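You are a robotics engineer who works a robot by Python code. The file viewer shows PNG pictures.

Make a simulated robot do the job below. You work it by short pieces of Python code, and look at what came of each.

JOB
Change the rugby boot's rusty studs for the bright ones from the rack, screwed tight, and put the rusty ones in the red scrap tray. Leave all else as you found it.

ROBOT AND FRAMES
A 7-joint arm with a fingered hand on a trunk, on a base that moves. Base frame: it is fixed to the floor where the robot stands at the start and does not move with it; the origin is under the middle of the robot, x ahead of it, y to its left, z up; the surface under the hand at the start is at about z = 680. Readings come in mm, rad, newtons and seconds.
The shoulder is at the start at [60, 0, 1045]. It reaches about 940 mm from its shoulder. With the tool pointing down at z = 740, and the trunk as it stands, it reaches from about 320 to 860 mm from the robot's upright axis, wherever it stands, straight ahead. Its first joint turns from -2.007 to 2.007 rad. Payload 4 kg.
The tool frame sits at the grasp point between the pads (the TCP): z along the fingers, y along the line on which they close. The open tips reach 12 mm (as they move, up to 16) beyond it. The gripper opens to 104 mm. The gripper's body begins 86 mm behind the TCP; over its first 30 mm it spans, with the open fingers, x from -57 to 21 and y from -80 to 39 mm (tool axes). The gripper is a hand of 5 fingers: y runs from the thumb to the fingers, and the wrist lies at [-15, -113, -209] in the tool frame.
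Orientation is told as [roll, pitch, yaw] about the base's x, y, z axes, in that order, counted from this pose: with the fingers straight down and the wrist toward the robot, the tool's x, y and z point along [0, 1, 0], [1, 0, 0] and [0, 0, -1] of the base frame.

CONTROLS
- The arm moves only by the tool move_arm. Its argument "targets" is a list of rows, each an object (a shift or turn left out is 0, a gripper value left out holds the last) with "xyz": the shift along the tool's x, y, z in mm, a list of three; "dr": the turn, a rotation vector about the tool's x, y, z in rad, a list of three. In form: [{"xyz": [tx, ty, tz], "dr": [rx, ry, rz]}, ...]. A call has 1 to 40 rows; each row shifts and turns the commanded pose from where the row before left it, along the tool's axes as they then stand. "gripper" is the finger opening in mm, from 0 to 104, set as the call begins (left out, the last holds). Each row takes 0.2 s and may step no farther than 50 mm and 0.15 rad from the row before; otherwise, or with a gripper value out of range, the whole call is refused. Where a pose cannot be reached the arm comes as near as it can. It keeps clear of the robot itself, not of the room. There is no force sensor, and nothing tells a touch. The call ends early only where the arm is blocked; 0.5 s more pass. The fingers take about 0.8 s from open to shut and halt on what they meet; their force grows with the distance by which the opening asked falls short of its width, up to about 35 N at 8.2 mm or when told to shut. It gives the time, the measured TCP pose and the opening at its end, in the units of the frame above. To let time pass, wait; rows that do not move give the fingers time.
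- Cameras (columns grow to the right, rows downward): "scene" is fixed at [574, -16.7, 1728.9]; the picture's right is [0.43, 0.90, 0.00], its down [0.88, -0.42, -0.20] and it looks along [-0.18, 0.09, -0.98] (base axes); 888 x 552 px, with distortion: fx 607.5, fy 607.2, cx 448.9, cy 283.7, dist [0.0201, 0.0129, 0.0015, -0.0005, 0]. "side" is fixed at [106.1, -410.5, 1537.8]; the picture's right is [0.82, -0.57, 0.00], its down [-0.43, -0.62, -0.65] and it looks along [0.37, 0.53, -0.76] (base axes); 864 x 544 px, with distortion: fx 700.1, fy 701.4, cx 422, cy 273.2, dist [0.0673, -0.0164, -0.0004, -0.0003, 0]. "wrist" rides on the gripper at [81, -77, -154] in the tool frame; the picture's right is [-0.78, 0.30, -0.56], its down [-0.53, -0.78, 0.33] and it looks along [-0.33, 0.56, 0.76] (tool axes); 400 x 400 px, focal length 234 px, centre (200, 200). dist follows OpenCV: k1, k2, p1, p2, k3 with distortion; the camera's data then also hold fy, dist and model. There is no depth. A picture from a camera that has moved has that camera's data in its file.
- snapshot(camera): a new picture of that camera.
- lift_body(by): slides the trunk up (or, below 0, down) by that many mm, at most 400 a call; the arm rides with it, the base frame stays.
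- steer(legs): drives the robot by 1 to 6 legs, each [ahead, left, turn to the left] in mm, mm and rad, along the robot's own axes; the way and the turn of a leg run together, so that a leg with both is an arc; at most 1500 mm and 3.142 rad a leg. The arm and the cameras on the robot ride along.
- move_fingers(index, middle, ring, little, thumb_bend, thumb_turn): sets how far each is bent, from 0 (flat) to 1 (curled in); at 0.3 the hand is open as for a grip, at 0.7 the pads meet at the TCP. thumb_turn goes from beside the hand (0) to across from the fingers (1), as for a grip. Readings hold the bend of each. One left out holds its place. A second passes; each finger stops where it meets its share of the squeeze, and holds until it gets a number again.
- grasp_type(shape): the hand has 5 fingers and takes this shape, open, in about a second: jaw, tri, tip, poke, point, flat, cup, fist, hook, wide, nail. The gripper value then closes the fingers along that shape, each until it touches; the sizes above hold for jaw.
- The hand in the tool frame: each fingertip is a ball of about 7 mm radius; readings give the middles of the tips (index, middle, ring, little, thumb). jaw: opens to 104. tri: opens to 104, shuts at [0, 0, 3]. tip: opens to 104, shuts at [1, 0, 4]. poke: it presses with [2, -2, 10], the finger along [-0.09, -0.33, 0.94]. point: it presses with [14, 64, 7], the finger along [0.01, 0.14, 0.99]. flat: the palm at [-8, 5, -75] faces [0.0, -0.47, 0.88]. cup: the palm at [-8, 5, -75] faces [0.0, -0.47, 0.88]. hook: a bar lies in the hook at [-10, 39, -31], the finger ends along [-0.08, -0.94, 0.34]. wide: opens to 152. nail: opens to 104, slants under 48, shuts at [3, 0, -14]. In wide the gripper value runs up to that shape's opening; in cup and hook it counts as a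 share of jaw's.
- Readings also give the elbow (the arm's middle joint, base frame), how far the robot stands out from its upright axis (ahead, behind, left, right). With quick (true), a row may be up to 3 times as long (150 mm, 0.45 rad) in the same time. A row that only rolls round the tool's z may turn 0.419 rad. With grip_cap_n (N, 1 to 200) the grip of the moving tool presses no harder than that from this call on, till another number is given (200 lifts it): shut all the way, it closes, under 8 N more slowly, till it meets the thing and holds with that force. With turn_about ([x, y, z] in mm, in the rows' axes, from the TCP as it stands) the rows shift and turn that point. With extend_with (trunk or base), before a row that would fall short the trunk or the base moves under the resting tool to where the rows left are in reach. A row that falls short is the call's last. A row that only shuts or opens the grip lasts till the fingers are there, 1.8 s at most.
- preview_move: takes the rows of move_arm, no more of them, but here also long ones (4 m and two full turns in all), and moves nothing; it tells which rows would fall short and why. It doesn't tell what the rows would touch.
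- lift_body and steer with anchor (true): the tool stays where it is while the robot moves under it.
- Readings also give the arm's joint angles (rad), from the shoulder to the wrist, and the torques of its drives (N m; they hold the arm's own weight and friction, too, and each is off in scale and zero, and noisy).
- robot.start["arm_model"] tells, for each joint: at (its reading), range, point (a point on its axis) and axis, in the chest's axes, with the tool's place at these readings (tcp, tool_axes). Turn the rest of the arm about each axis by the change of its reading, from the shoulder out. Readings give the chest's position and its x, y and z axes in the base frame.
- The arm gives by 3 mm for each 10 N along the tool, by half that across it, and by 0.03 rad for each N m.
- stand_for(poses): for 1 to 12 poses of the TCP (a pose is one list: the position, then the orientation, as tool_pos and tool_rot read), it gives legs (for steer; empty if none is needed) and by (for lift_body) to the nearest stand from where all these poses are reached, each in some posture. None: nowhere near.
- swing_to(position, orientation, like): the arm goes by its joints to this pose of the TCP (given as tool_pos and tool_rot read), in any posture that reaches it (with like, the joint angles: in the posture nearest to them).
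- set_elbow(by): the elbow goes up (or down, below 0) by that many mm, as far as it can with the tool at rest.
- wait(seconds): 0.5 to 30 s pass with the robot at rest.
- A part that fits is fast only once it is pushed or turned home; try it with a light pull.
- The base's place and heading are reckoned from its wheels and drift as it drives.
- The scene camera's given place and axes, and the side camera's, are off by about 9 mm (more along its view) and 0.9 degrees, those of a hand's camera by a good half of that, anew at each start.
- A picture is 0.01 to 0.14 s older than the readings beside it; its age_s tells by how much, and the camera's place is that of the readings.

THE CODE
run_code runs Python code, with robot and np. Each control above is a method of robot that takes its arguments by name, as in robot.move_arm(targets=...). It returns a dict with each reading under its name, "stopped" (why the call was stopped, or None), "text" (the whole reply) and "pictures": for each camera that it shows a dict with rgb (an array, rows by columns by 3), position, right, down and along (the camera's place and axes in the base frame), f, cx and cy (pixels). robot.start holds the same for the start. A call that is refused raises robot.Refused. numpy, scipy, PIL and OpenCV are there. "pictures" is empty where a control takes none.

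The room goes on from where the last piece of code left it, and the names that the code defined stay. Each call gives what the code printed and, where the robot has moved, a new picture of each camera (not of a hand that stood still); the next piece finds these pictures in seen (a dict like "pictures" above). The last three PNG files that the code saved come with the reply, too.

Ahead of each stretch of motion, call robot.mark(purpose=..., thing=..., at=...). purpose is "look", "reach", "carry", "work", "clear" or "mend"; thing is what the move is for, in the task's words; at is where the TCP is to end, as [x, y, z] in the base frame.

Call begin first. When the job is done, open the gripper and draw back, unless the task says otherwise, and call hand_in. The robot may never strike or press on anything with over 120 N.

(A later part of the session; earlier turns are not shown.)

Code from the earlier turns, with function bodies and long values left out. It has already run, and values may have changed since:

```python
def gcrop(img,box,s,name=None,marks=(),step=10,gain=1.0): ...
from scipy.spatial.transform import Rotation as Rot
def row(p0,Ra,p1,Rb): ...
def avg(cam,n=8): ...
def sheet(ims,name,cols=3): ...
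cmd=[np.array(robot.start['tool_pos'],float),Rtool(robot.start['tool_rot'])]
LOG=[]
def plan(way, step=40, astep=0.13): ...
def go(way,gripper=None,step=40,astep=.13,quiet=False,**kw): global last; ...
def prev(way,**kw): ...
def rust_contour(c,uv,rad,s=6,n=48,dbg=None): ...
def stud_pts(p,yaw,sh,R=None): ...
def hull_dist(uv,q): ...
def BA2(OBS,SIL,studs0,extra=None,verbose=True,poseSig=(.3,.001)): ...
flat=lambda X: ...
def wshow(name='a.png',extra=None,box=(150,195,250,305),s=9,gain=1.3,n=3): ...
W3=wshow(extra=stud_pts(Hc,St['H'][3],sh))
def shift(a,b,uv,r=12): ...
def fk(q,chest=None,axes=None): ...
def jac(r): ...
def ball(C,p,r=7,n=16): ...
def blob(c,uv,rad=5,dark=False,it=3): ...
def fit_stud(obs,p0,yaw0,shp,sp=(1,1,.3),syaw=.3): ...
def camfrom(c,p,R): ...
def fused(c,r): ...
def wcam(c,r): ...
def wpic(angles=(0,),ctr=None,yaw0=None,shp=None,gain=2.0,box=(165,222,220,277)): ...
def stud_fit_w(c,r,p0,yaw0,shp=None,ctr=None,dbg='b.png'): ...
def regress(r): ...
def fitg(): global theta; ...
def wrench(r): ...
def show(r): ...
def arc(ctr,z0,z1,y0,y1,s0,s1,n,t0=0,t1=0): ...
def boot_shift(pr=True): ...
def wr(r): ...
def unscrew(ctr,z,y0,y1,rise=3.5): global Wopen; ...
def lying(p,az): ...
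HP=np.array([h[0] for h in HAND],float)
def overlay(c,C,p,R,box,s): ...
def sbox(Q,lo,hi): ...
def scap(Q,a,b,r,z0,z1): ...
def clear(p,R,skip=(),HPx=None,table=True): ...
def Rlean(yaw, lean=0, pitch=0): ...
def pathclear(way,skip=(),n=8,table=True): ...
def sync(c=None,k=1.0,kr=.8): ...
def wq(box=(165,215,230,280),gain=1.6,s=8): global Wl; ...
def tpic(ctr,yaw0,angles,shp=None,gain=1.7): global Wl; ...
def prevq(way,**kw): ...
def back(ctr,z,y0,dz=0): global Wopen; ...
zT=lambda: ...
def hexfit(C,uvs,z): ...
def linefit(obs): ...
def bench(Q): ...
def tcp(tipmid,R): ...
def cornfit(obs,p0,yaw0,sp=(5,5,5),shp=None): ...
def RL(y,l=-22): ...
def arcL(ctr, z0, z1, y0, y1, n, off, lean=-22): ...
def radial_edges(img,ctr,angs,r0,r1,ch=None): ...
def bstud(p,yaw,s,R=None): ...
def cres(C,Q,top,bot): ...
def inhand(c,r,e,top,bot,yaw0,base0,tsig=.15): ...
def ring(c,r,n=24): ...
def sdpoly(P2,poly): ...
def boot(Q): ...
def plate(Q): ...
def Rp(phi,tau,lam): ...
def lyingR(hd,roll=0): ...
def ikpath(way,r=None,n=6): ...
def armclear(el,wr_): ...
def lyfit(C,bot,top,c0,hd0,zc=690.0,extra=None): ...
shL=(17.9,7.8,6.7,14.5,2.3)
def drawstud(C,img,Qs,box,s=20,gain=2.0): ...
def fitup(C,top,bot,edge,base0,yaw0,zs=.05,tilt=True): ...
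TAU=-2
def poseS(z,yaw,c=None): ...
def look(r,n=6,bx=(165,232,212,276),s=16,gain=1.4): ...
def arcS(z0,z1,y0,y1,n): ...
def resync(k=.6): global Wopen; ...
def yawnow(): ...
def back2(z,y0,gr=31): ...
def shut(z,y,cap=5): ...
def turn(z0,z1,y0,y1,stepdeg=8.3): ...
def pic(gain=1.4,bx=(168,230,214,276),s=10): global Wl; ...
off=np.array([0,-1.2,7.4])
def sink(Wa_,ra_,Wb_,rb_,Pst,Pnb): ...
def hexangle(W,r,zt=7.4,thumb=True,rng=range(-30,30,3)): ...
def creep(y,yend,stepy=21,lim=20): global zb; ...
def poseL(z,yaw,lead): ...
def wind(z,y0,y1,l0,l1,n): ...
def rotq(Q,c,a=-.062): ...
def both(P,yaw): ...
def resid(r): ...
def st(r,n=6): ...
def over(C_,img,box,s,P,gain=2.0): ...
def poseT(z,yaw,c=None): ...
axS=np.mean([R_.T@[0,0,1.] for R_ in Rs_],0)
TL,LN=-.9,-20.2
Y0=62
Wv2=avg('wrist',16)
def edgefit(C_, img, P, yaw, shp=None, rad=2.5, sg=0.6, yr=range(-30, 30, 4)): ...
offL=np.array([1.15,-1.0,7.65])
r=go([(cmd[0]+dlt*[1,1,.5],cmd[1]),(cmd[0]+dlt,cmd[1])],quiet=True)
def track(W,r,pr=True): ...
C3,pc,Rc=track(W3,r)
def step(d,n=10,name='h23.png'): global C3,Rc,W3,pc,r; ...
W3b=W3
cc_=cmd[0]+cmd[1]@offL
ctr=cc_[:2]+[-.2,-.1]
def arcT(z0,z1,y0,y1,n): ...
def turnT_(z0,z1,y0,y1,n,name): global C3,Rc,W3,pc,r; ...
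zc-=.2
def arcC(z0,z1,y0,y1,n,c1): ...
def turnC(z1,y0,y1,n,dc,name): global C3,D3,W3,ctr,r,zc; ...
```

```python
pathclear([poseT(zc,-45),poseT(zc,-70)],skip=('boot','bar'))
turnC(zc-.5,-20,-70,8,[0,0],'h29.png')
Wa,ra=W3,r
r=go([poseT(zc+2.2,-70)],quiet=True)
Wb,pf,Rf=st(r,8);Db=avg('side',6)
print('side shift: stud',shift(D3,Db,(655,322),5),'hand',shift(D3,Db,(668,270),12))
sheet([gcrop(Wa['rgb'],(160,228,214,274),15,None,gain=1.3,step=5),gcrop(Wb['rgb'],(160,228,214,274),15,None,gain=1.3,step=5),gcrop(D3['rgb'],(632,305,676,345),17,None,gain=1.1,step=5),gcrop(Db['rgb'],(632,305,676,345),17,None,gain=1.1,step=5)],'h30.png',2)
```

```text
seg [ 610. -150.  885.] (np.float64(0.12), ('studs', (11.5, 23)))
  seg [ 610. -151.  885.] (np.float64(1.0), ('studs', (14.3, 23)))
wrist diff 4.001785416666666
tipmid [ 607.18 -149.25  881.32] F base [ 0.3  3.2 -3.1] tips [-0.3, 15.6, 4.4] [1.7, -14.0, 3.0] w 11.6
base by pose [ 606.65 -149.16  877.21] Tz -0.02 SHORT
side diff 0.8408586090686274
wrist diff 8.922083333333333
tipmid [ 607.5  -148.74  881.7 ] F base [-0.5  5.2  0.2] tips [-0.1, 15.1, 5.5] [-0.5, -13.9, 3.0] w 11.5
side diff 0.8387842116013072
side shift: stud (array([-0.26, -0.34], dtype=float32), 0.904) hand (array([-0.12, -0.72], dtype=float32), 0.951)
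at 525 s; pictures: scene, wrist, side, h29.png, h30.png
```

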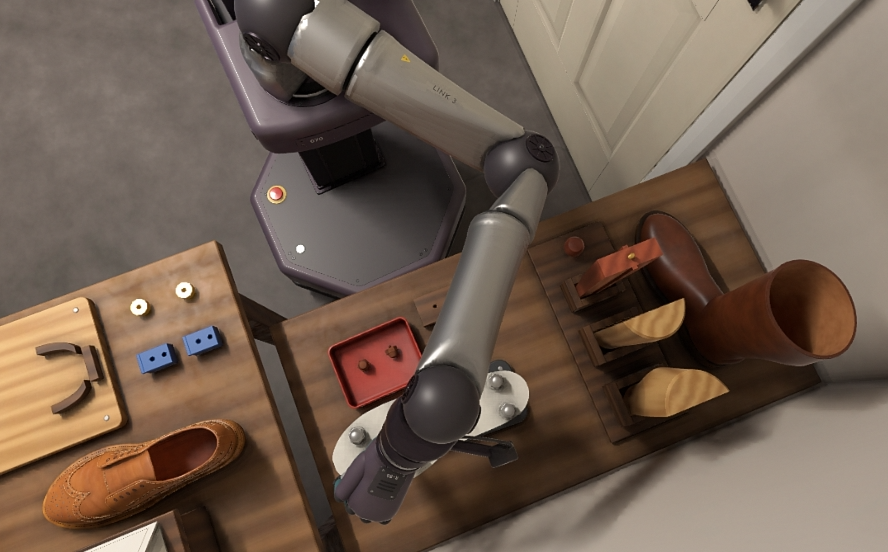

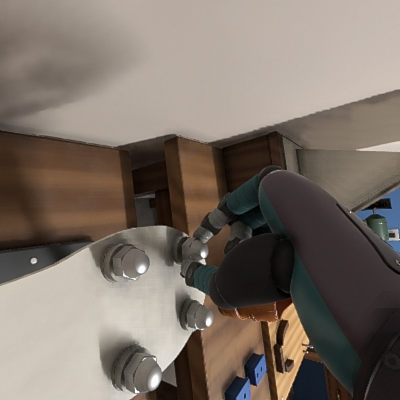

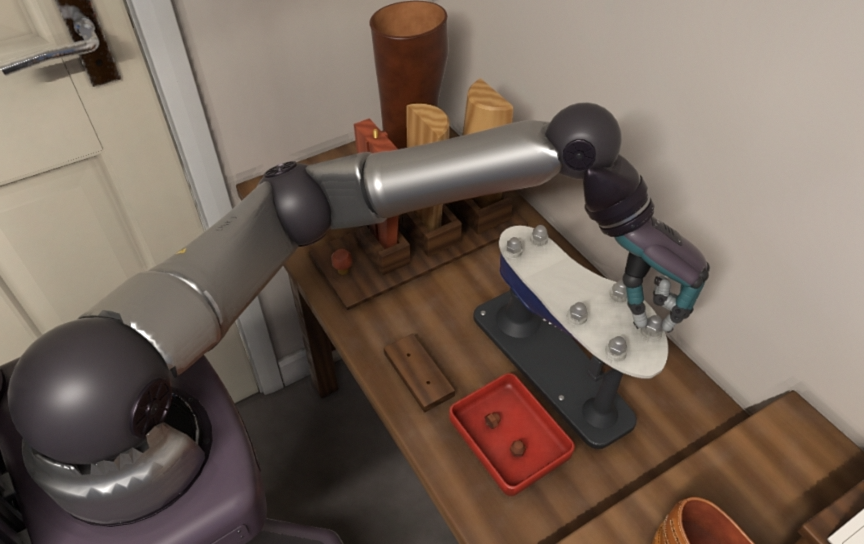

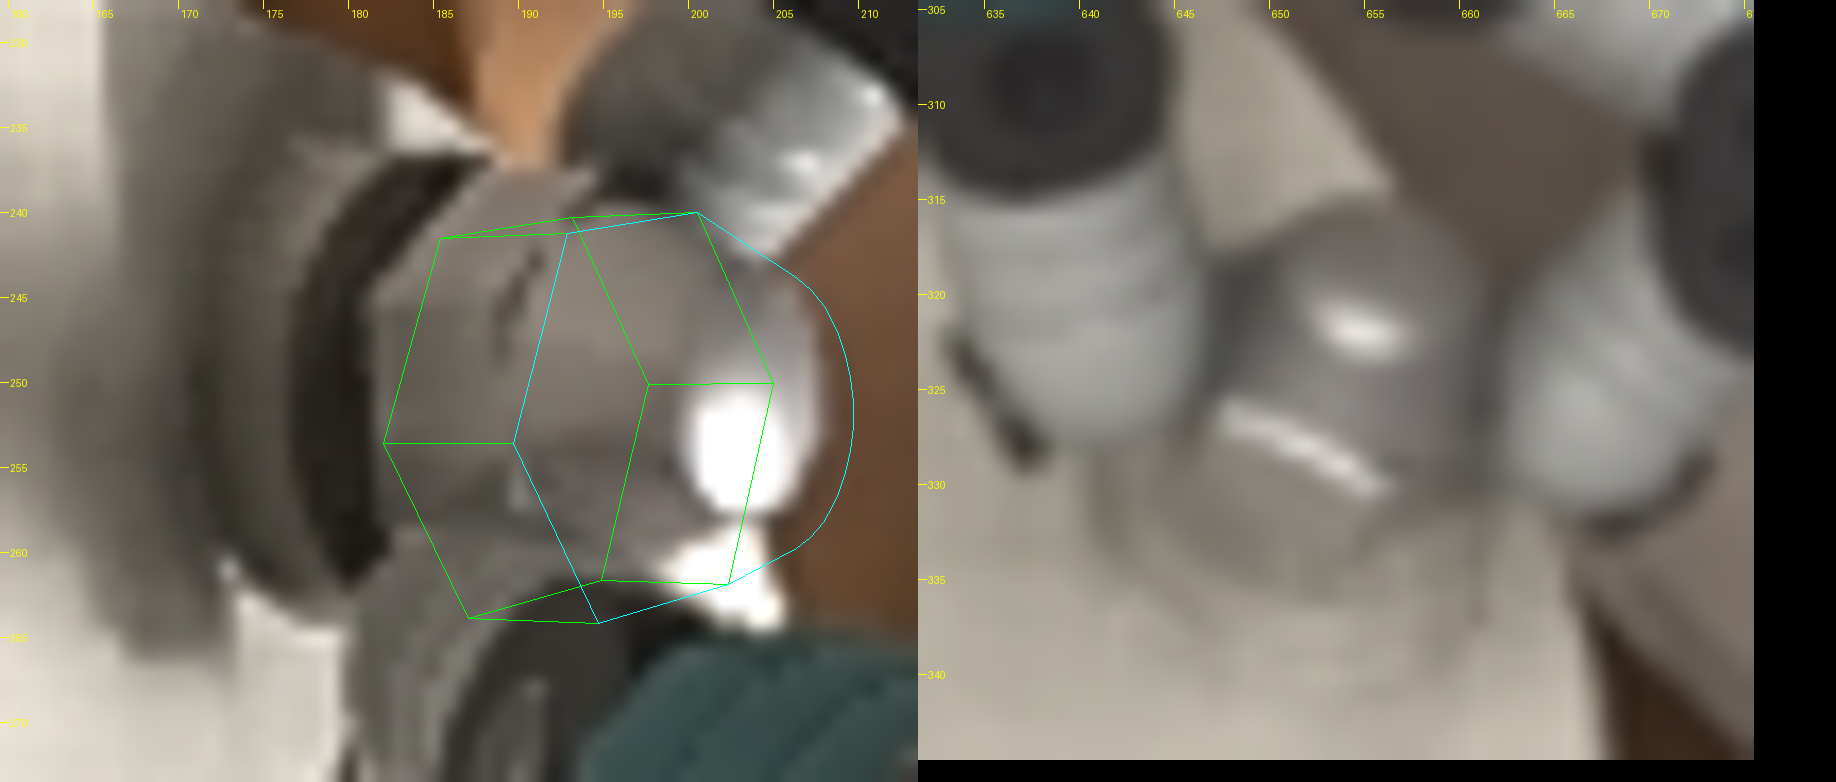

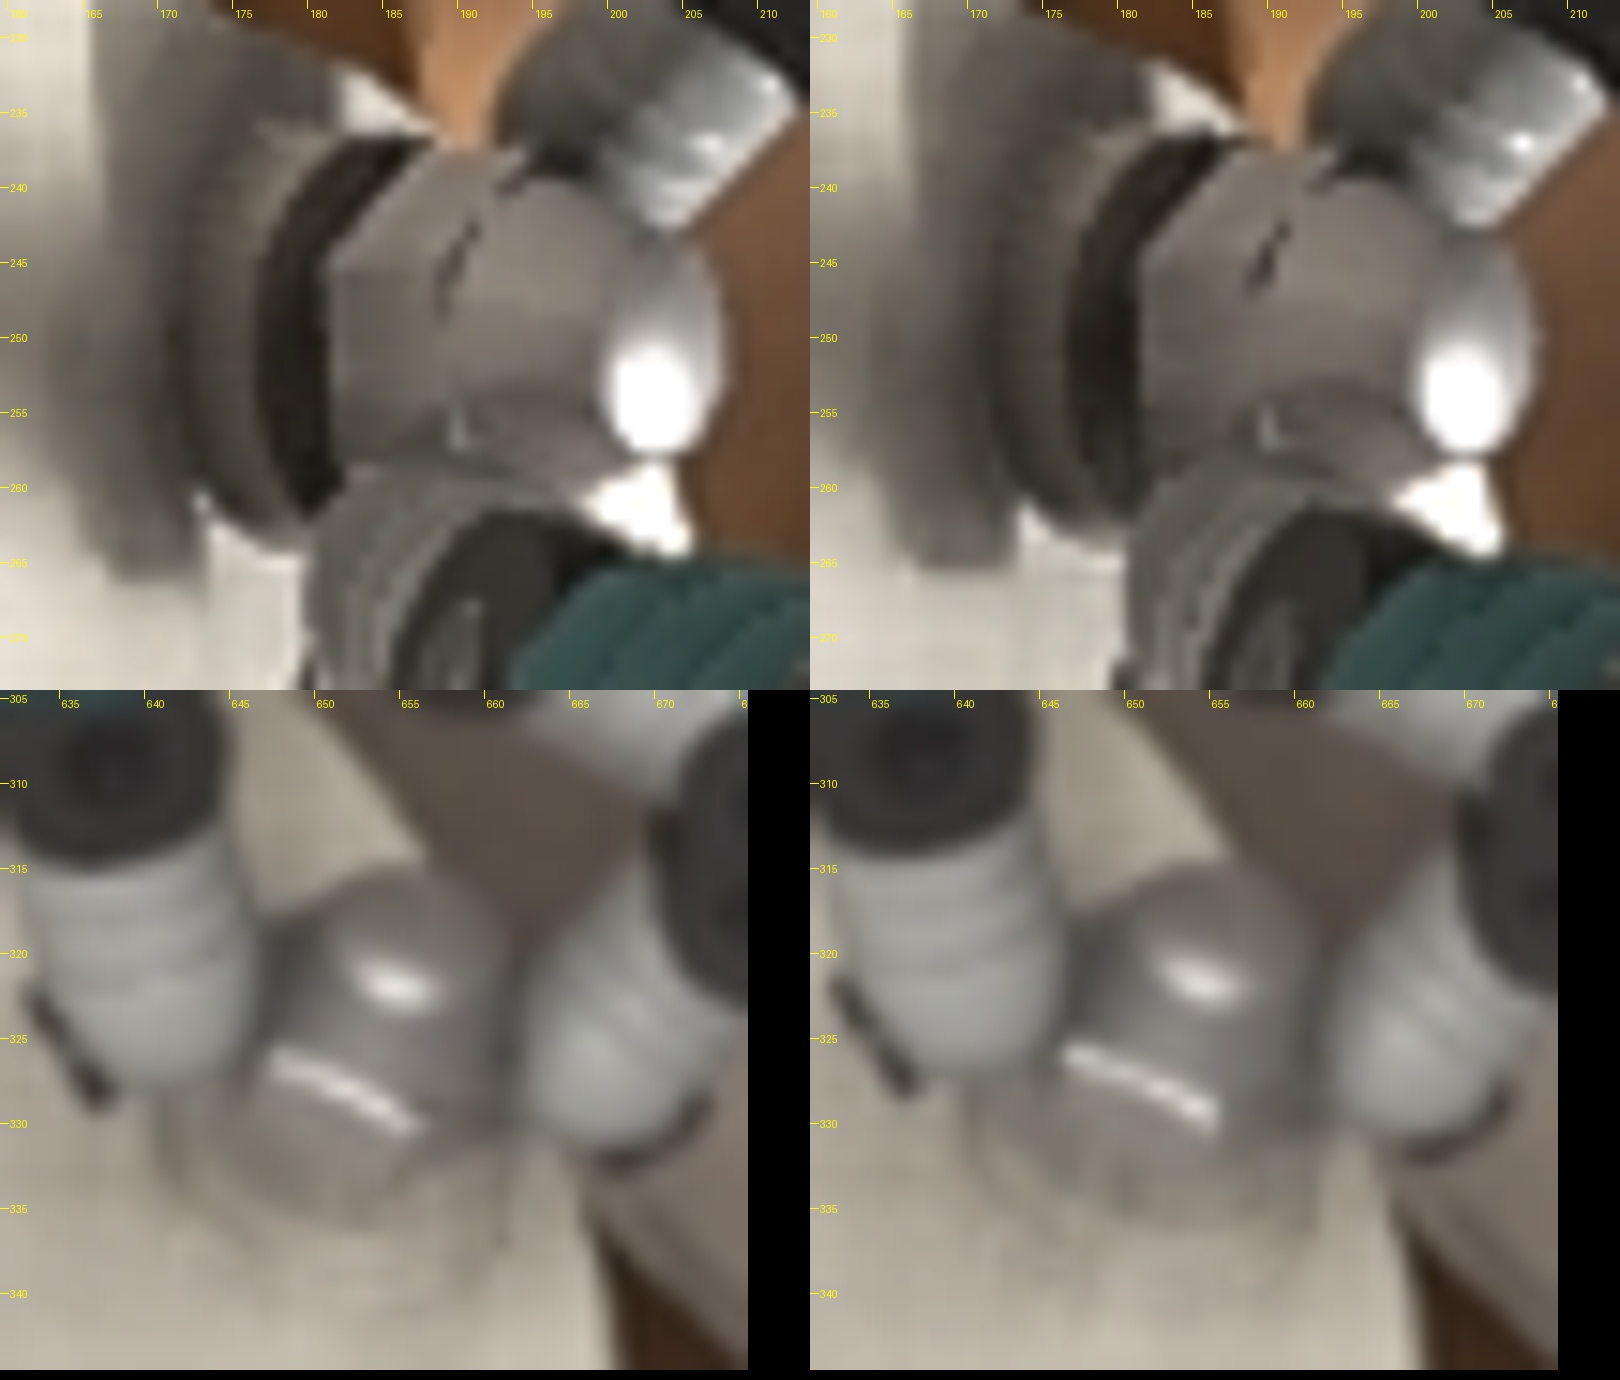

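```python
print(ra['text'][:1200]);print('-----');print(r['text'][:1200])
for l in LOG[-5:]: q_=l[2];print(q_['tool_rot'],q_['joint angles'],q_['elbow'],q_['chest position'],q_['joint torques'])
pf,Rf=fused(Wb,r);print(armclear(np.array(r['elbow']),pf+Rf@HP[21]))
print(np.degrees(np.arctan2(Rf[1,1],Rf[0,1])),Rf@axS*100)
```

```text
clock: 524.8
tool_pos: [608.3, -149.0, 884.9]
tool_rot: [-0.358, -0.015, -0.775]
gripper_width: 11.6
shape: tip
bend: [0.63, 0.99, 1.0, 1.0, 0.66, 1.0]
fingertips: [[-0.3, 15.6, 4.4], [-8.7, -4.4, -56.2], [-26.0, -4.6, -61.6], [-37.4, -6.7, -67.6], [1.7, -14.0, 3.0]]
joint angles: [-0.628, 1.845, -1.998, 1.522, -1.548, -1.288, 3.012]
joint torques: [-1.63, -24.2, -8.22, 0.61, 0.27, 0.35, 0.03]
elbow: [332.9, 198.8, 950.8]
out of reach, approached as far as the arm can: row 5 (row 5: joint 7 at its end (1 is at the shoulder); short by 1.0 mm and 0.105 rad)
joints allow a turn about the tool's z of: [0.0, -2.618]
trunk travel left (down, up): [-625.0, 365.0]
robot x, y, heading: [-1.7, 2.1, 0.0]
stands out: [670.0, 276.0, 284.0, 276.0]
chest position: [2.5, 0.7, 1046.3]
chest axes: [[1.0, -0.0005, -0.0018], [0.0005, 1.0, -0.0009], [0.0018, 0.0009, 1.0]]
-----
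clock: 525.2
tool_pos: [608.4, -148.4, 885.0]
tool_rot: [-0.354, -0.012, -0.772]
gripper_width: 11.5
shape: tip
bend: [0.62, 0.99, 1.0, 1.0, 0.66, 1.0]
fingertips: [[-0.1, 15.1, 5.5], [-8.7, -4.4, -56.2], [-26.0, -4.6, -61.6], [-37.4, -6.7, -67.6], [-0.5, -13.9, 3.0]]
joint angles: [-0.628, 1.841, -1.998, 1.522, -1.548, -1.29, 3.011]
joint torques: [-3.31, -25.45, -9.1, 1.02, 0.13, 0.51, 0.03]
elbow: [332.9, 198.8, 950.8]
joints allow a turn about the tool's z of: [0.0, -2.618]
trunk travel left (down, up): [-625.0, 365.0]
robot x, y, heading: [-1.7, 2.1, 0.0]
stands out: [670.0, 276.0, 284.0, 276.0]
chest position: [2.6, 0.6, 1046.2]
chest axes: [[1.0, -0.0002, -0.0018], [0.0002, 1.0, -0.0008], [0.0018, 0.0008, 1.0]]
[-0.354, -0.015, 1.089] [-0.11, 0.913, -0.892, 1.566, -1.571, -1.253, 0.602] [336.3, 29.7, 1259.9] [1.6, 0.6, 1046.0] [-0.88, -24.15, -4.96, -7.05, 1.03, -0.59, 0.01]
[-0.353, -0.017, 0.458] [-0.356, 0.852, -0.976, 1.768, -1.372, -0.78, 0.991] [308.0, 92.4, 1274.1] [2.5, -0.0, 1044.0] [-1.28, -22.96, -6.34, -7.19, 0.81, 0.01, 0.09]
[-0.356, -0.014, -0.346] [-0.682, 1.114, -1.264, 1.698, -1.874, -0.51, 2.407] [303.7, 195.4, 1201.7] [2.7, 0.9, 1046.3] [-1.01, -22.19, -9.68, -5.59, 0.05, 1.35, 0.06]
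[-0.358, -0.015, -0.775] [-0.628, 1.845, -1.998, 1.522, -1.548, -1.288, 3.012] [332.9, 198.8, 950.8] [2.5, 0.7, 1046.3] [-1.63, -24.2, -8.22, 0.61, 0.27, 0.35, 0.03]
[-0.354, -0.012, -0.772] [-0.628, 1.841, -1.998, 1.522, -1.548, -1.29, 3.011] [332.9, 198.8, 950.8] [2.6, 0.6, 1046.2] [-3.31, -25.45, -9.1, 1.02, 0.13, 0.51, 0.03]
[(88.5, 'red'), (156.8, 'studs')]
-44.25074522241626 [  0.49  -0.14 100.  ]
at 525 s; pictures: none, as the robot has not moved
```

```python
pa,Ra_=fused(Wa,ra);cmd[1]=Rot.from_matrix([Ra_,Rf]).mean().as_matrix();cmd[0]=pf+[0,.8,0]
r=go([(cmd[0]+[0,-1.2,1.7],cmd[1])],quiet=True)
Wc2,pf,Rf=st(r,8);Dc=avg('side',6)
print('side shift: stud',shift(Db,Dc,(655,322),5),'hand',shift(Db,Dc,(668,255),14),'neighbour',shift(Db,Dc,(618,346),9))
sheet([gcrop(Wb['rgb'],(160,228,214,274),15,None,gain=1.3,step=5),gcrop(Wc2['rgb'],(160,228,214,274),15,None,gain=1.3,step=5),gcrop(Db['rgb'],(632,305,676,345),17,None,gain=1.1,step=5),gcrop(Dc['rgb'],(632,305,676,345),17,None,gain=1.1,step=5)],'h31.png',2)
```

```text
wrist diff 1.7475083333333334
tipmid [ 609.01 -148.92  882.01] F base [1.4 0.7 2.7] tips [-0.1, 15.1, 5.5] [-0.3, -14.6, 3.6] w 11.7
side diff 0.8393118532135077
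side shift: stud (array([ 0.03, -0.32], dtype=float32), 0.945) hand (array([ 0.02, -1.  ], dtype=float32), 0.816) neighbour (array([ 0.26, -0.14], dtype=float32), 0.894)
at 526 s; pictures: scene, wrist, side, h31.png
```

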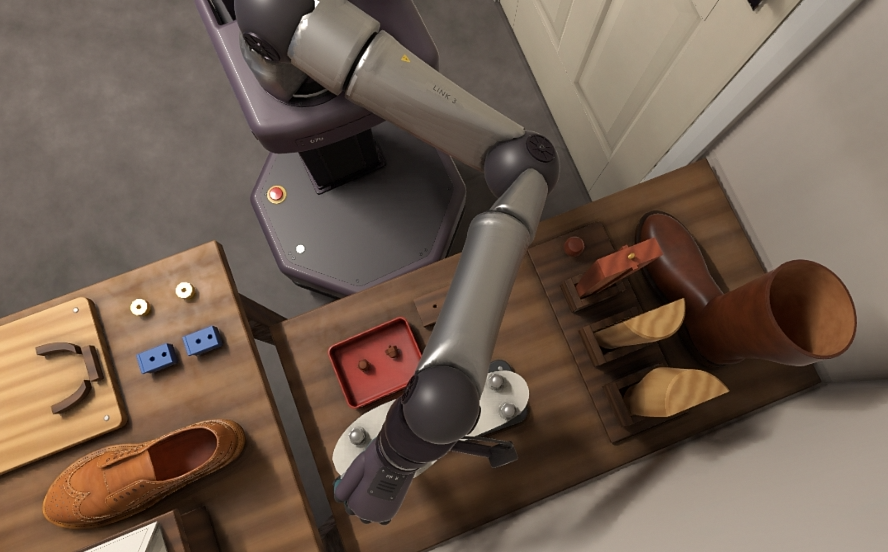

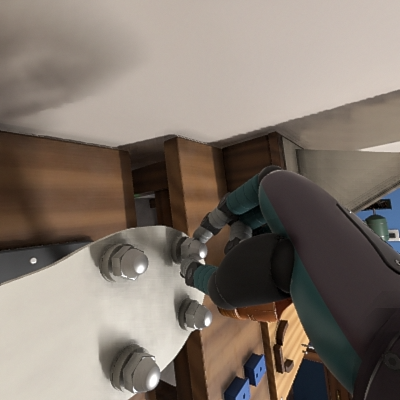

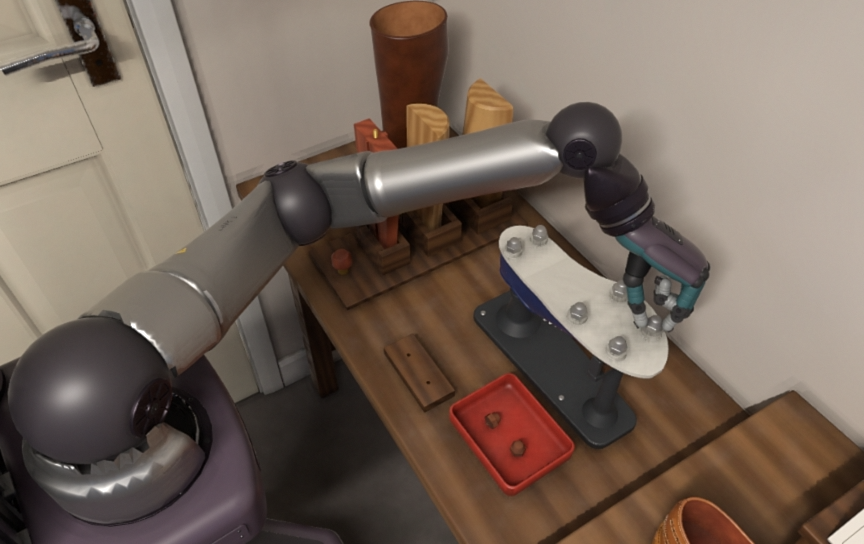

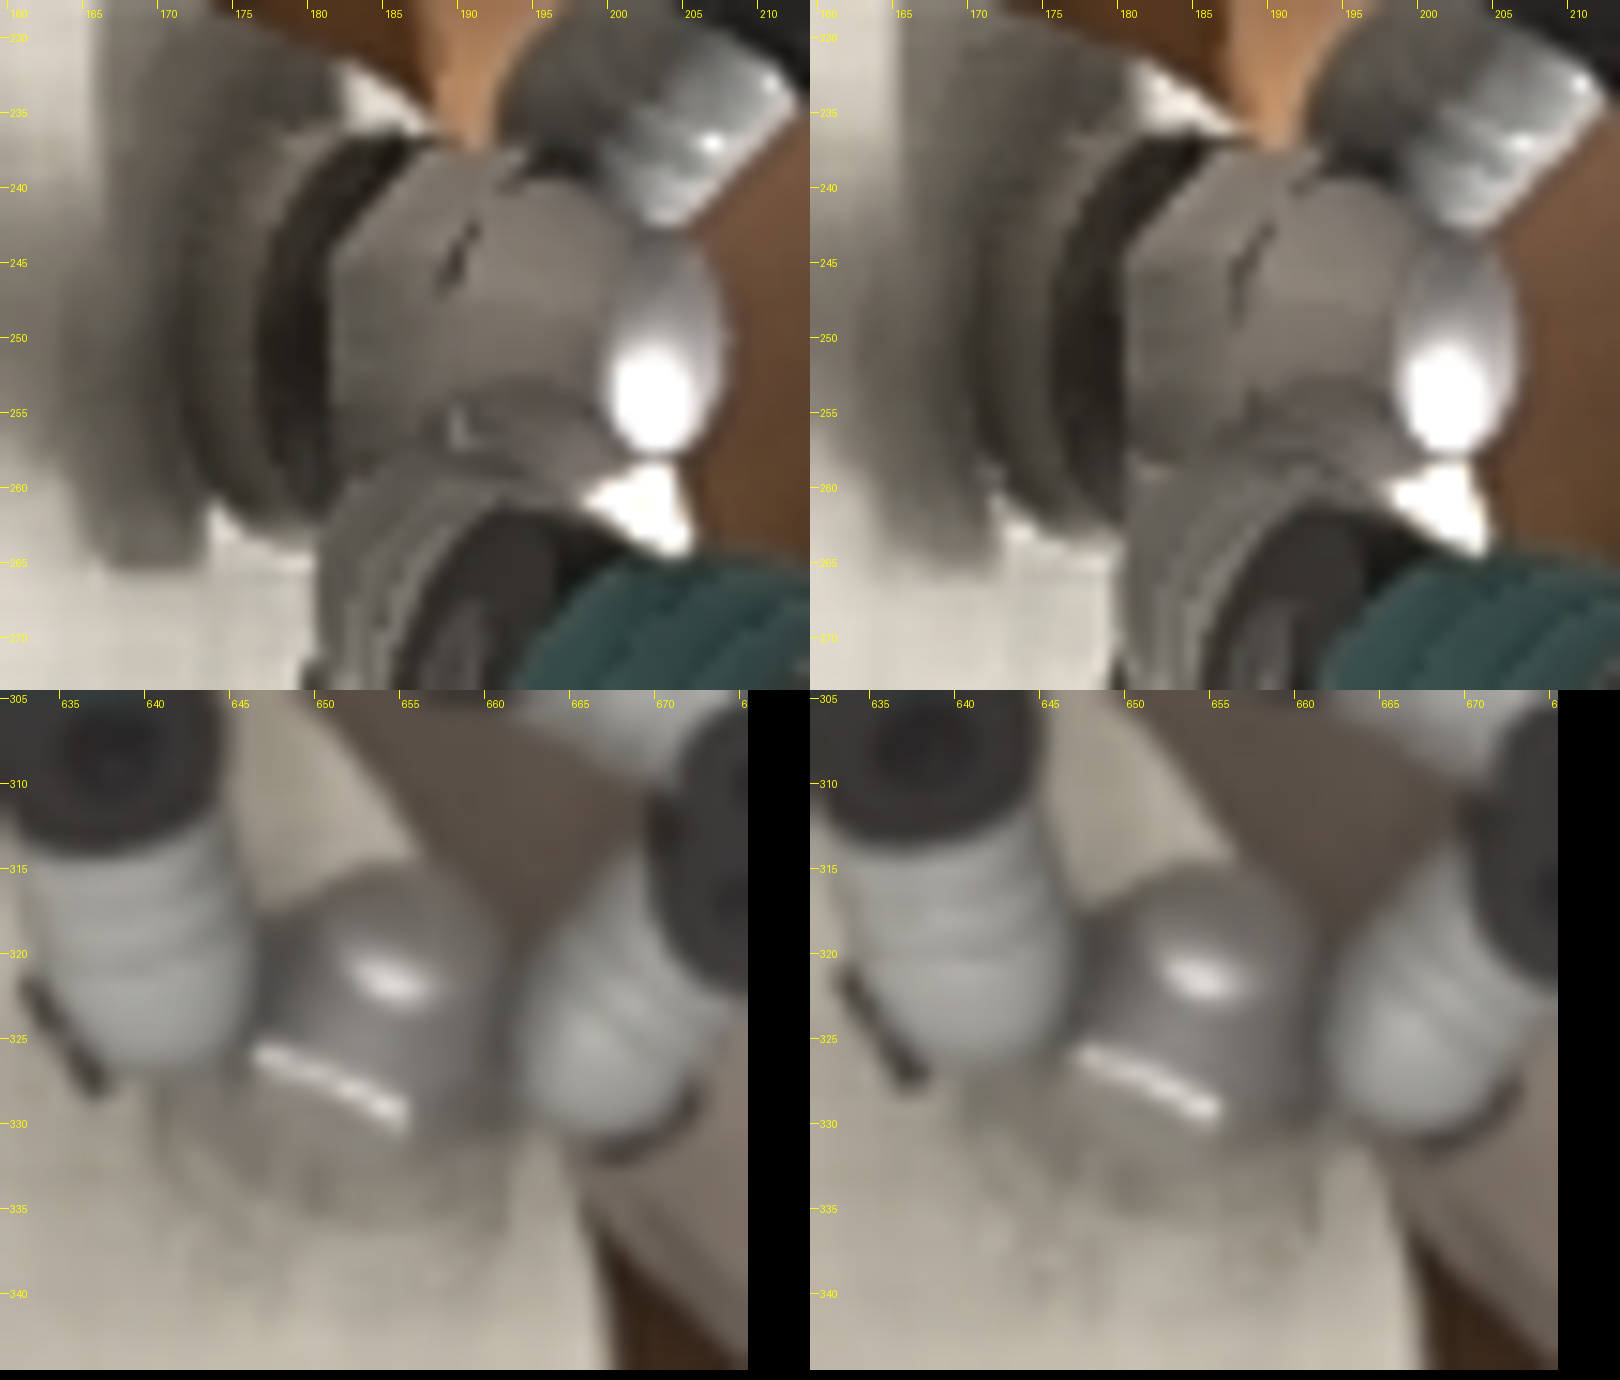

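```python
ctr=np.array([608.2,-149.4]);zb=876.6
print(off,TAU)
ynow=-44.3
def blend(t,y0=ynow,y1=77):
    k=min(1,t*1.6);R=Rp(y0+(y1-y0)*t,TL+(TAU-TL)*k,LN*(1-k));o=offL+(off-offL)*k
    return (np.array([ctr[0],ctr[1],zb+.6*(1-t)])-R@o,R,50,.15)
wayb=[blend(0)]+[blend(t) for t in np.linspace(0,1,16)[1:]]
ways=arcS(zb,zb,77,-13,11)+arcS(zb,zb,-13,107,3)
rows,_,_=plan(wayb+ways[:11],50,.15);pv=robot.preview_move(targets=rows);print(len(rows),pv['text'][:900])
for q,el,w in ikpath(wayb+ways,n=3)[::3]+ikpath(wayb+ways,n=3)[-1:]: print(q.round(2),el.round(),w.round(),armclear(el,w))
for yw in (107,90,77,60,30,0,-13): print(yw,clear(*poseS(874,yw),skip=('boot','bar')))
print([ (round(np.degrees(l[2]['tool_rot'][2])),l[2]['joint angles'],l[2]['elbow']) for l in LOG if abs(l[2]['tool_pos'][1]+149)<6 and abs(l[2]['tool_pos'][0]-608)<6][2:6])
```

```text
[ 0.  -1.2  7.4] -2
27 every row is in reach
fingertips at the last pose, as now bent (base frame): [[625.0, -153.0, 881.0], [602.0, -157.0, 941.0], [597.0, -173.0, 947.0], [592.0, -184.0, 953.0], [596.0, -146.0, 882.0]]
[-0.63  1.85 -2.    1.52 -1.55 -1.29  3.01] [334. 198. 951.] [ 567.  -26. 1084.] [(87.9, 'red'), (155.9, 'studs')]
[-0.64  1.78 -1.89  1.72 -1.15 -1.25  2.4 ] [336. 205. 973.] [ 511.  -76. 1089.] [(97.3, 'red'), (157.9, 'studs')]
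[-0.51  1.69 -1.81  1.73 -0.88 -1.49  1.88] [ 365.  169. 1003.] [ 490. -146. 1090.] [(96.4, 'red'), (159.6, 'studs')]
[-0.31  1.63 -1.76  1.56 -0.82 -1.8   1.56] [ 395.  108. 1026.] [ 509. -217. 1089.] [(126.8, 'red'), (150.1, 'studs')]
[-0.18  1.62 -1.77  1.34 -0.81 -2.02  1.28] [ 406.   60. 1027.] [ 548. -253. 1089.] [(138.0, 'studs'), (153.4, 'boot')]
[-0.06  1.63 -1.81  1.09 -0.82 -2.18  1.03] [ 411.   21. 1025.] [ 596. -269. 1089.] [(115.6, 'wall'), (126.8, 'studs')]
[-0.18  1.62 -1.77  1.34 -0.81 -2.02  1.29] [ 406.   61. 1027.] [ 547. -253. 1089.] [(138.0, 'studs'), (153.4, 'boot')]
[-0.31  1.62 -1.75  1.55 -0.82 -1.8   1.57] [ 395.  106. 1027.] [ 510. -218. 1089.] [(128.2, 'red'), (149.9, 'studs')]
[-0.45  1.64 -1.76  1.7  -0.87 -1.55  1.91] [ 376.  152. 1020.] [ 490. -171. 1089.] [(105.6, 'red'), (159.2, 'studs')]
[-0.32  1.62 -1.75  1.56 -0.82 -1.79  1.58] [ 395.  108. 1028.] [ 509. -217. 1089.] [(127.6, 'red'), (150.8, 'studs')]
[ 0.05  1.63 -1.91  0.76 -0.85 -2.33  0.71] [ 411.  -19. 1025.] [ 657. -259. 1089.] [(54.8, 'wall'), (119.1, 'studs')]
107 [('studs', (17.7, 1)), ('wall', (52.8, 21)), ('post2', (56.9, 0))]
90 [('studs', (11.2, 1)), ('post2', (58.0, 0)), ('wall', (86.4, 21))]
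77 [('studs', (9.4, 1)), ('post2', (58.6, 22)), ('wall', (91.7, 10))]
60 [('studs', (12.1, 1)), ('post2', (57.2, 22)), ('wall', (93.3, 7))]
30 [('studs', (12.0, 23)), ('post2', (55.3, 22)), ('table', (99.0, 0))]
0 [('studs', (3.1, 23)), ('post2', (54.7, 22)), ('wall', (99.0, 2))]
-13 [('studs', (3.4, 23)), ('post2', (54.7, 22)), ('wall', (98.2, 2))]
[(-94, [0.531, 0.958, 0.792, 1.367, 1.847, -1.443, -0.953], [306.8, -144.2, 1245.3]), (-94, [0.531, 0.958, 0.792, 1.367, 1.845, -1.443, -0.953], [306.8, -144.2, 1245.3]), (-72, [0.644, 0.899, 0.853, 1.543, 1.695, -1.218, -1.171], [280.9, -164.8, 1263.6]), (-58, [0.719, 0.869, 0.88, 1.625, 1.616, -1.061, -1.332], [260.6, -174.5, 1270.6])]
at 526 s; pictures: scene, wrist, side
```

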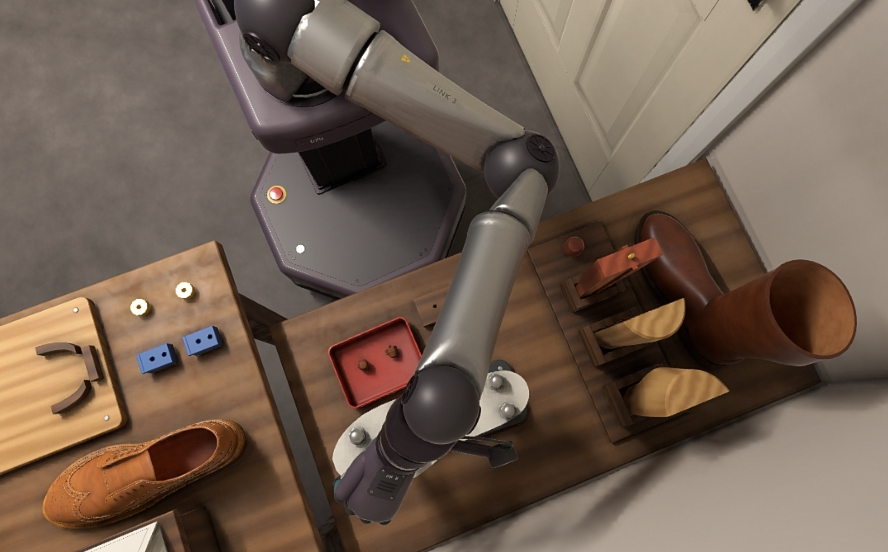

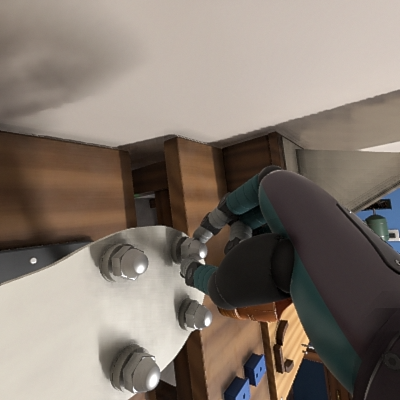

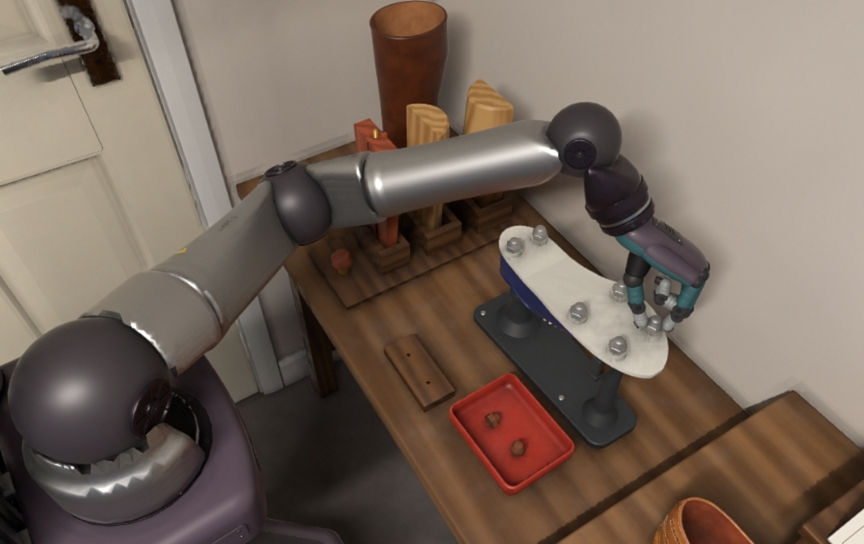

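```python
rhi=[l for l in LOG[-12:] if abs(l[2]['tool_rot'][2]-1.089)<.01][-1]
sv=[cmd[0].copy(),cmd[1].copy()];cmd[0],cmd[1]=rhi[0],rhi[1]
for yws in ((62,77,92,107),(62,30,0,-13,-28,-43)):
    for yw,(q,el,w) in zip(yws,ikpath([poseS(zb,y) for y in yws],r=rhi[2],n=8)): print(yw,q.round(2),el.round(),w.round(),armclear(el,w))
cmd[0],cmd[1]=sv
```

```text
62 [ 0.02  1.05 -0.86  1.24 -1.74 -1.52  1.02] [ 365.   -7. 1220.] [ 565. -262. 1089.] [(146.5, 'wall'), (183.5, 'shoe')]
77 [ 0.07  1.11 -0.84  1.08 -1.82 -1.66  0.89] [ 374.  -23. 1201.] [ 596. -269. 1089.] [(115.6, 'wall'), (187.7, 'box')]
92 [ 0.11  1.17 -0.82  0.92 -1.9  -1.8   0.77] [ 382.  -37. 1181.] [ 627. -268. 1089.] [(84.3, 'wall'), (188.2, 'box')]
107 [ 0.14  1.24 -0.81  0.75 -1.98 -1.93  0.64] [ 388.  -47. 1160.] [ 657. -259. 1089.] [(54.8, 'wall'), (185.7, 'studs')]
62 [ 0.02  1.05 -0.86  1.24 -1.74 -1.52  1.02] [ 365.   -7. 1220.] [ 565. -262. 1089.] [(146.5, 'wall'), (183.5, 'shoe')]
30 [-0.14  0.95 -0.94  1.53 -1.57 -1.17  1.29] [ 343.   38. 1250.] [ 512. -222. 1089.] [(172.6, 'studs'), (186.3, 'shoe')]
0 [-0.34  0.91 -1.02  1.71 -1.46 -0.82  1.65] [ 321.   90. 1262.] [ 489. -164. 1089.] [(166.5, 'studs'), (185.6, 'boot')]
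-13 [-0.43  0.92 -1.06  1.74 -1.48 -0.67  1.89] [ 314.  114. 1259.] [ 489. -137. 1089.] [(166.0, 'studs'), (184.2, 'boot')]
-28 [-0.54  0.97 -1.14  1.75 -1.61 -0.55  2.3 ] [ 309.  146. 1244.] [ 496. -107. 1089.] [(164.3, 'studs'), (182.6, 'boot')]
-43 [-0.64  1.1  -1.27  1.71 -1.81 -0.57  2.83] [ 312.  186. 1203.] [ 511.  -79. 1089.] [(160.5, 'studs'), (180.9, 'boot')]
at 526 s; pictures: none, as the robot has not moved
```

```python
robot.mark(purpose='work',thing='regrip the toe stud for the next stroke',at=poseS(zb,77)[0].round().tolist())
wayb=[blend(0,y1=14)]*2+[blend(t,y1=14) for t in np.linspace(0,1,10)[1:]]
r=go(wayb,gripper=31,quiet=True);print('SHORT' if 'out of reach' in r['text'] else '',r['joint angles'],r['elbow'],r['tool_rot'])
Wo,pf,Rf=st(r,6);print(pf+Rf@off)
Do=avg('side',6)
sheet([gcrop(Wo['rgb'],(165,220,222,282),14,None,gain=1.3,step=5),gcrop(Do['rgb'],(632,305,676,345),19,None,gain=1.1,step=5)],'h32.png',2)
```

```text
[-0.384, 1.639, -1.759, 1.642, -0.827, -1.669, 1.754] [382.9, 127.5, 1025.6] [0.001, -0.039, 0.244]
wrist diff 2.18683125
tipmid [ 609.62 -150.7   882.31] F base [-0.1 -0.3 -1. ] tips [-0.2, 22.7, 4.0] [0.2, -23.0, 3.0] w 31.0
[ 609.08 -150.84  878.58]
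side diff 0.8391104416303559
at 528 s; pictures: scene, wrist, side, h32.png
```

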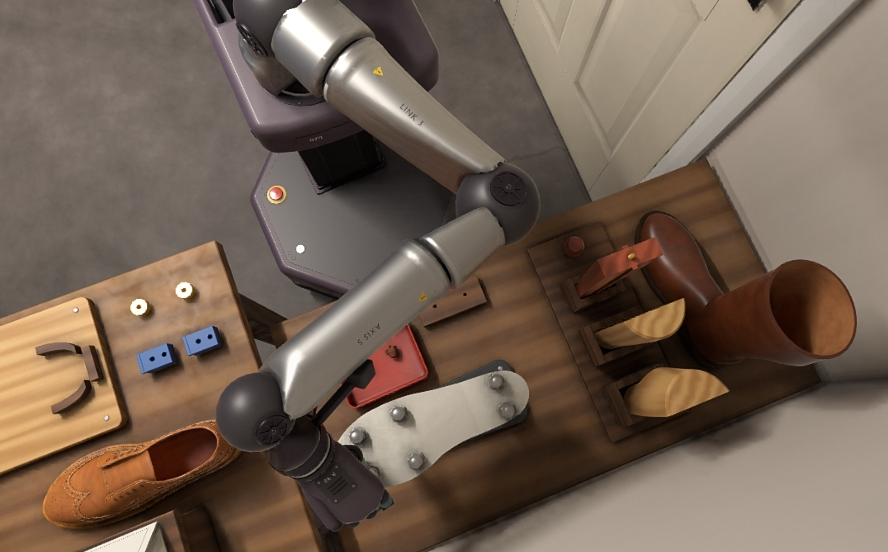

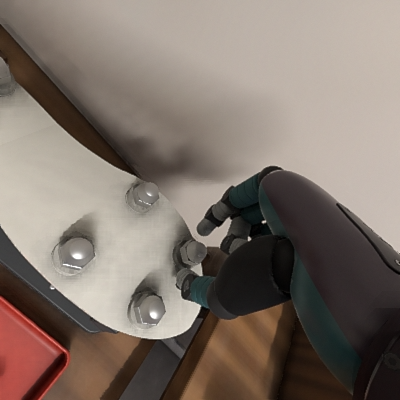

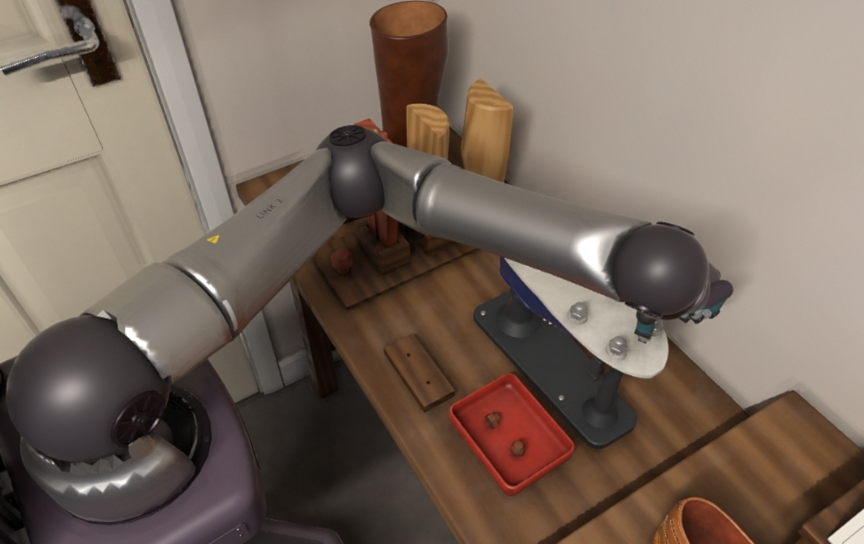

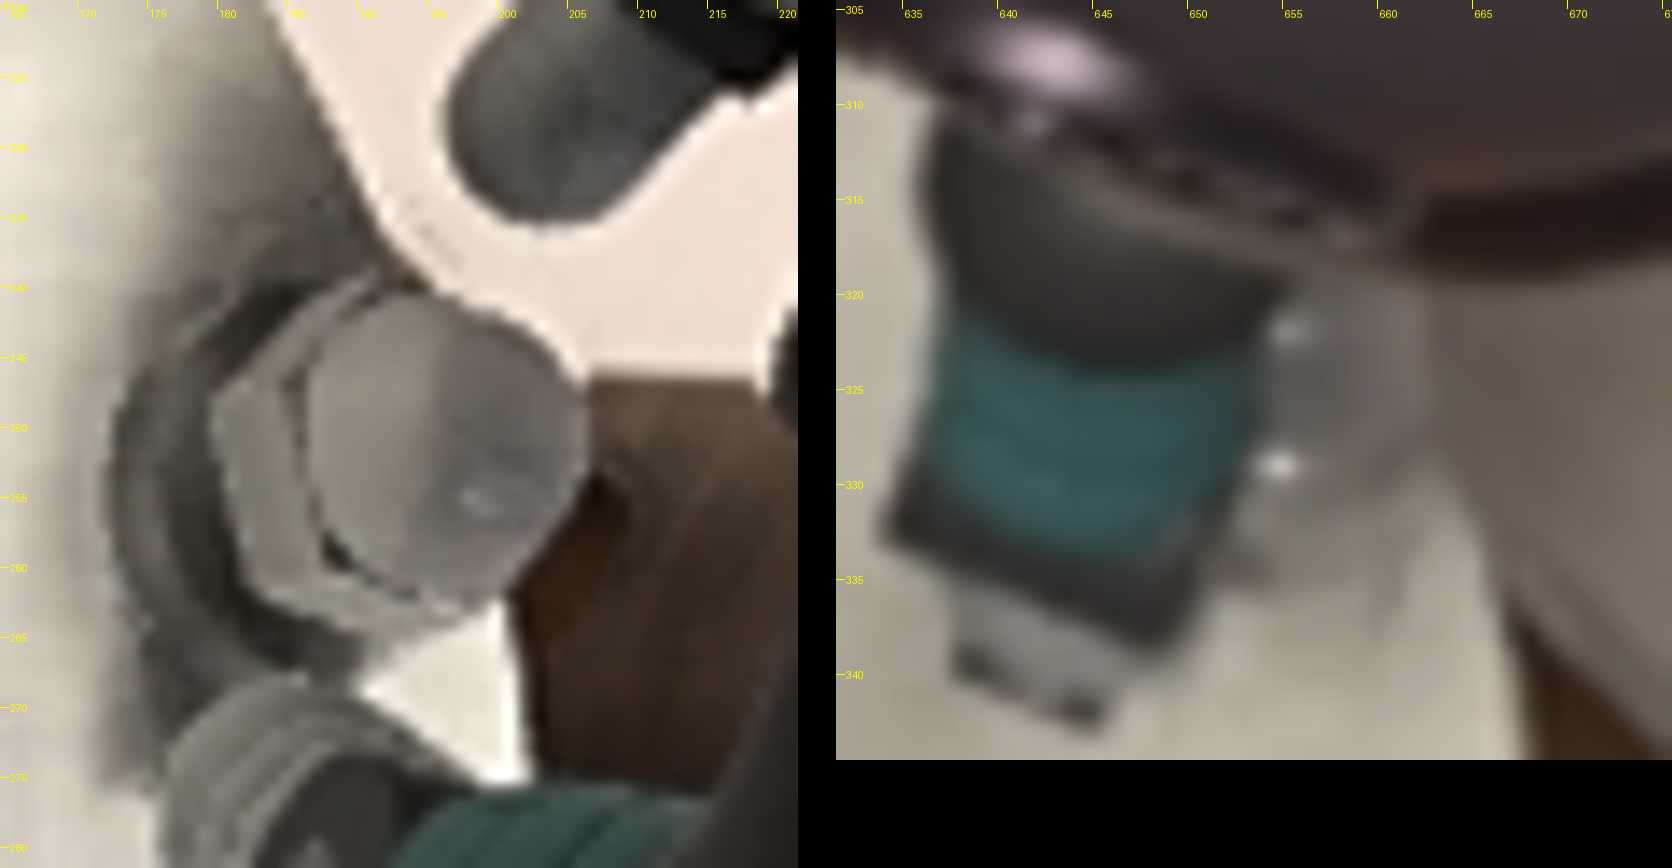

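```python
x,Rr=fitup(wcam(Wo,r),[(184.6,247.0),(186.8,260.3)],[(179.6,248.3),(181.8,261.5),(190.5,265.5)],radial_edges(Wo['rgb'],(197.5,251),[-60,-40,-20,30,50],6,12),np.array([608.2,-149.4,876.6]),17,tilt=False)
robot.mark(purpose='mend',thing='raise the dropped elbow',at=cmd[0].round().tolist())
r=robot.set_elbow(by=230);last=r;print(r['elbow'],r['joint angles'],r['tool_pos'],r['stopped'])
Wo2=avg('wrist',4);sync(Wo2,k=.9)
robot.mark(purpose='work',thing='screw the bright stud into the toe socket',at=poseS(zb,77)[0].round().tolist())
r=go(arcS(zb+.5,zb,14,77,8),quiet=True);print('SHORT' if 'out of reach' in r['text'] else '',r['joint angles'],r['elbow'],r['tool_rot'])
Wo3,pf,Rf=st(r,6);print(pf+Rf@off)
sheet([gcrop(Wo2['rgb'],(165,220,222,282),14,None,gain=1.3,step=5),gcrop(Wo3['rgb'],(165,220,222,282),14,None,gain=1.3,step=5)],'h33.png',2)
```

```text
base [ 608.31 -150.79  876.6 ] flats 18.0 axis [ -0.  -0. 100.] rms 1.2
[334.3, 68.9, 1250.6] [-0.255, 0.939, -1.023, 1.641, -1.463, -1.023, 1.464] [609.1, -150.4, 885.0] None
wrist diff 6.615047916666667
sync [ 0.27 -1.53  1.49] [ 1.1 -3.8 -1.2]
 [0.061, 1.117, -0.867, 1.086, -1.794, -1.679, 0.887] [375.1, -19.5, 1199.4] [-0.003, -0.038, 1.346]
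wrist diff 3.6859583333333332
tipmid [ 608.73 -147.57  880.08] F base [-0.1  0.1 -0. ] tips [-0.2, 22.7, 4.0] [0.2, -23.0, 3.0] w 31.0
[ 608.61 -148.12  876.36]
at 533 s; pictures: scene, wrist, side, h33.png
```

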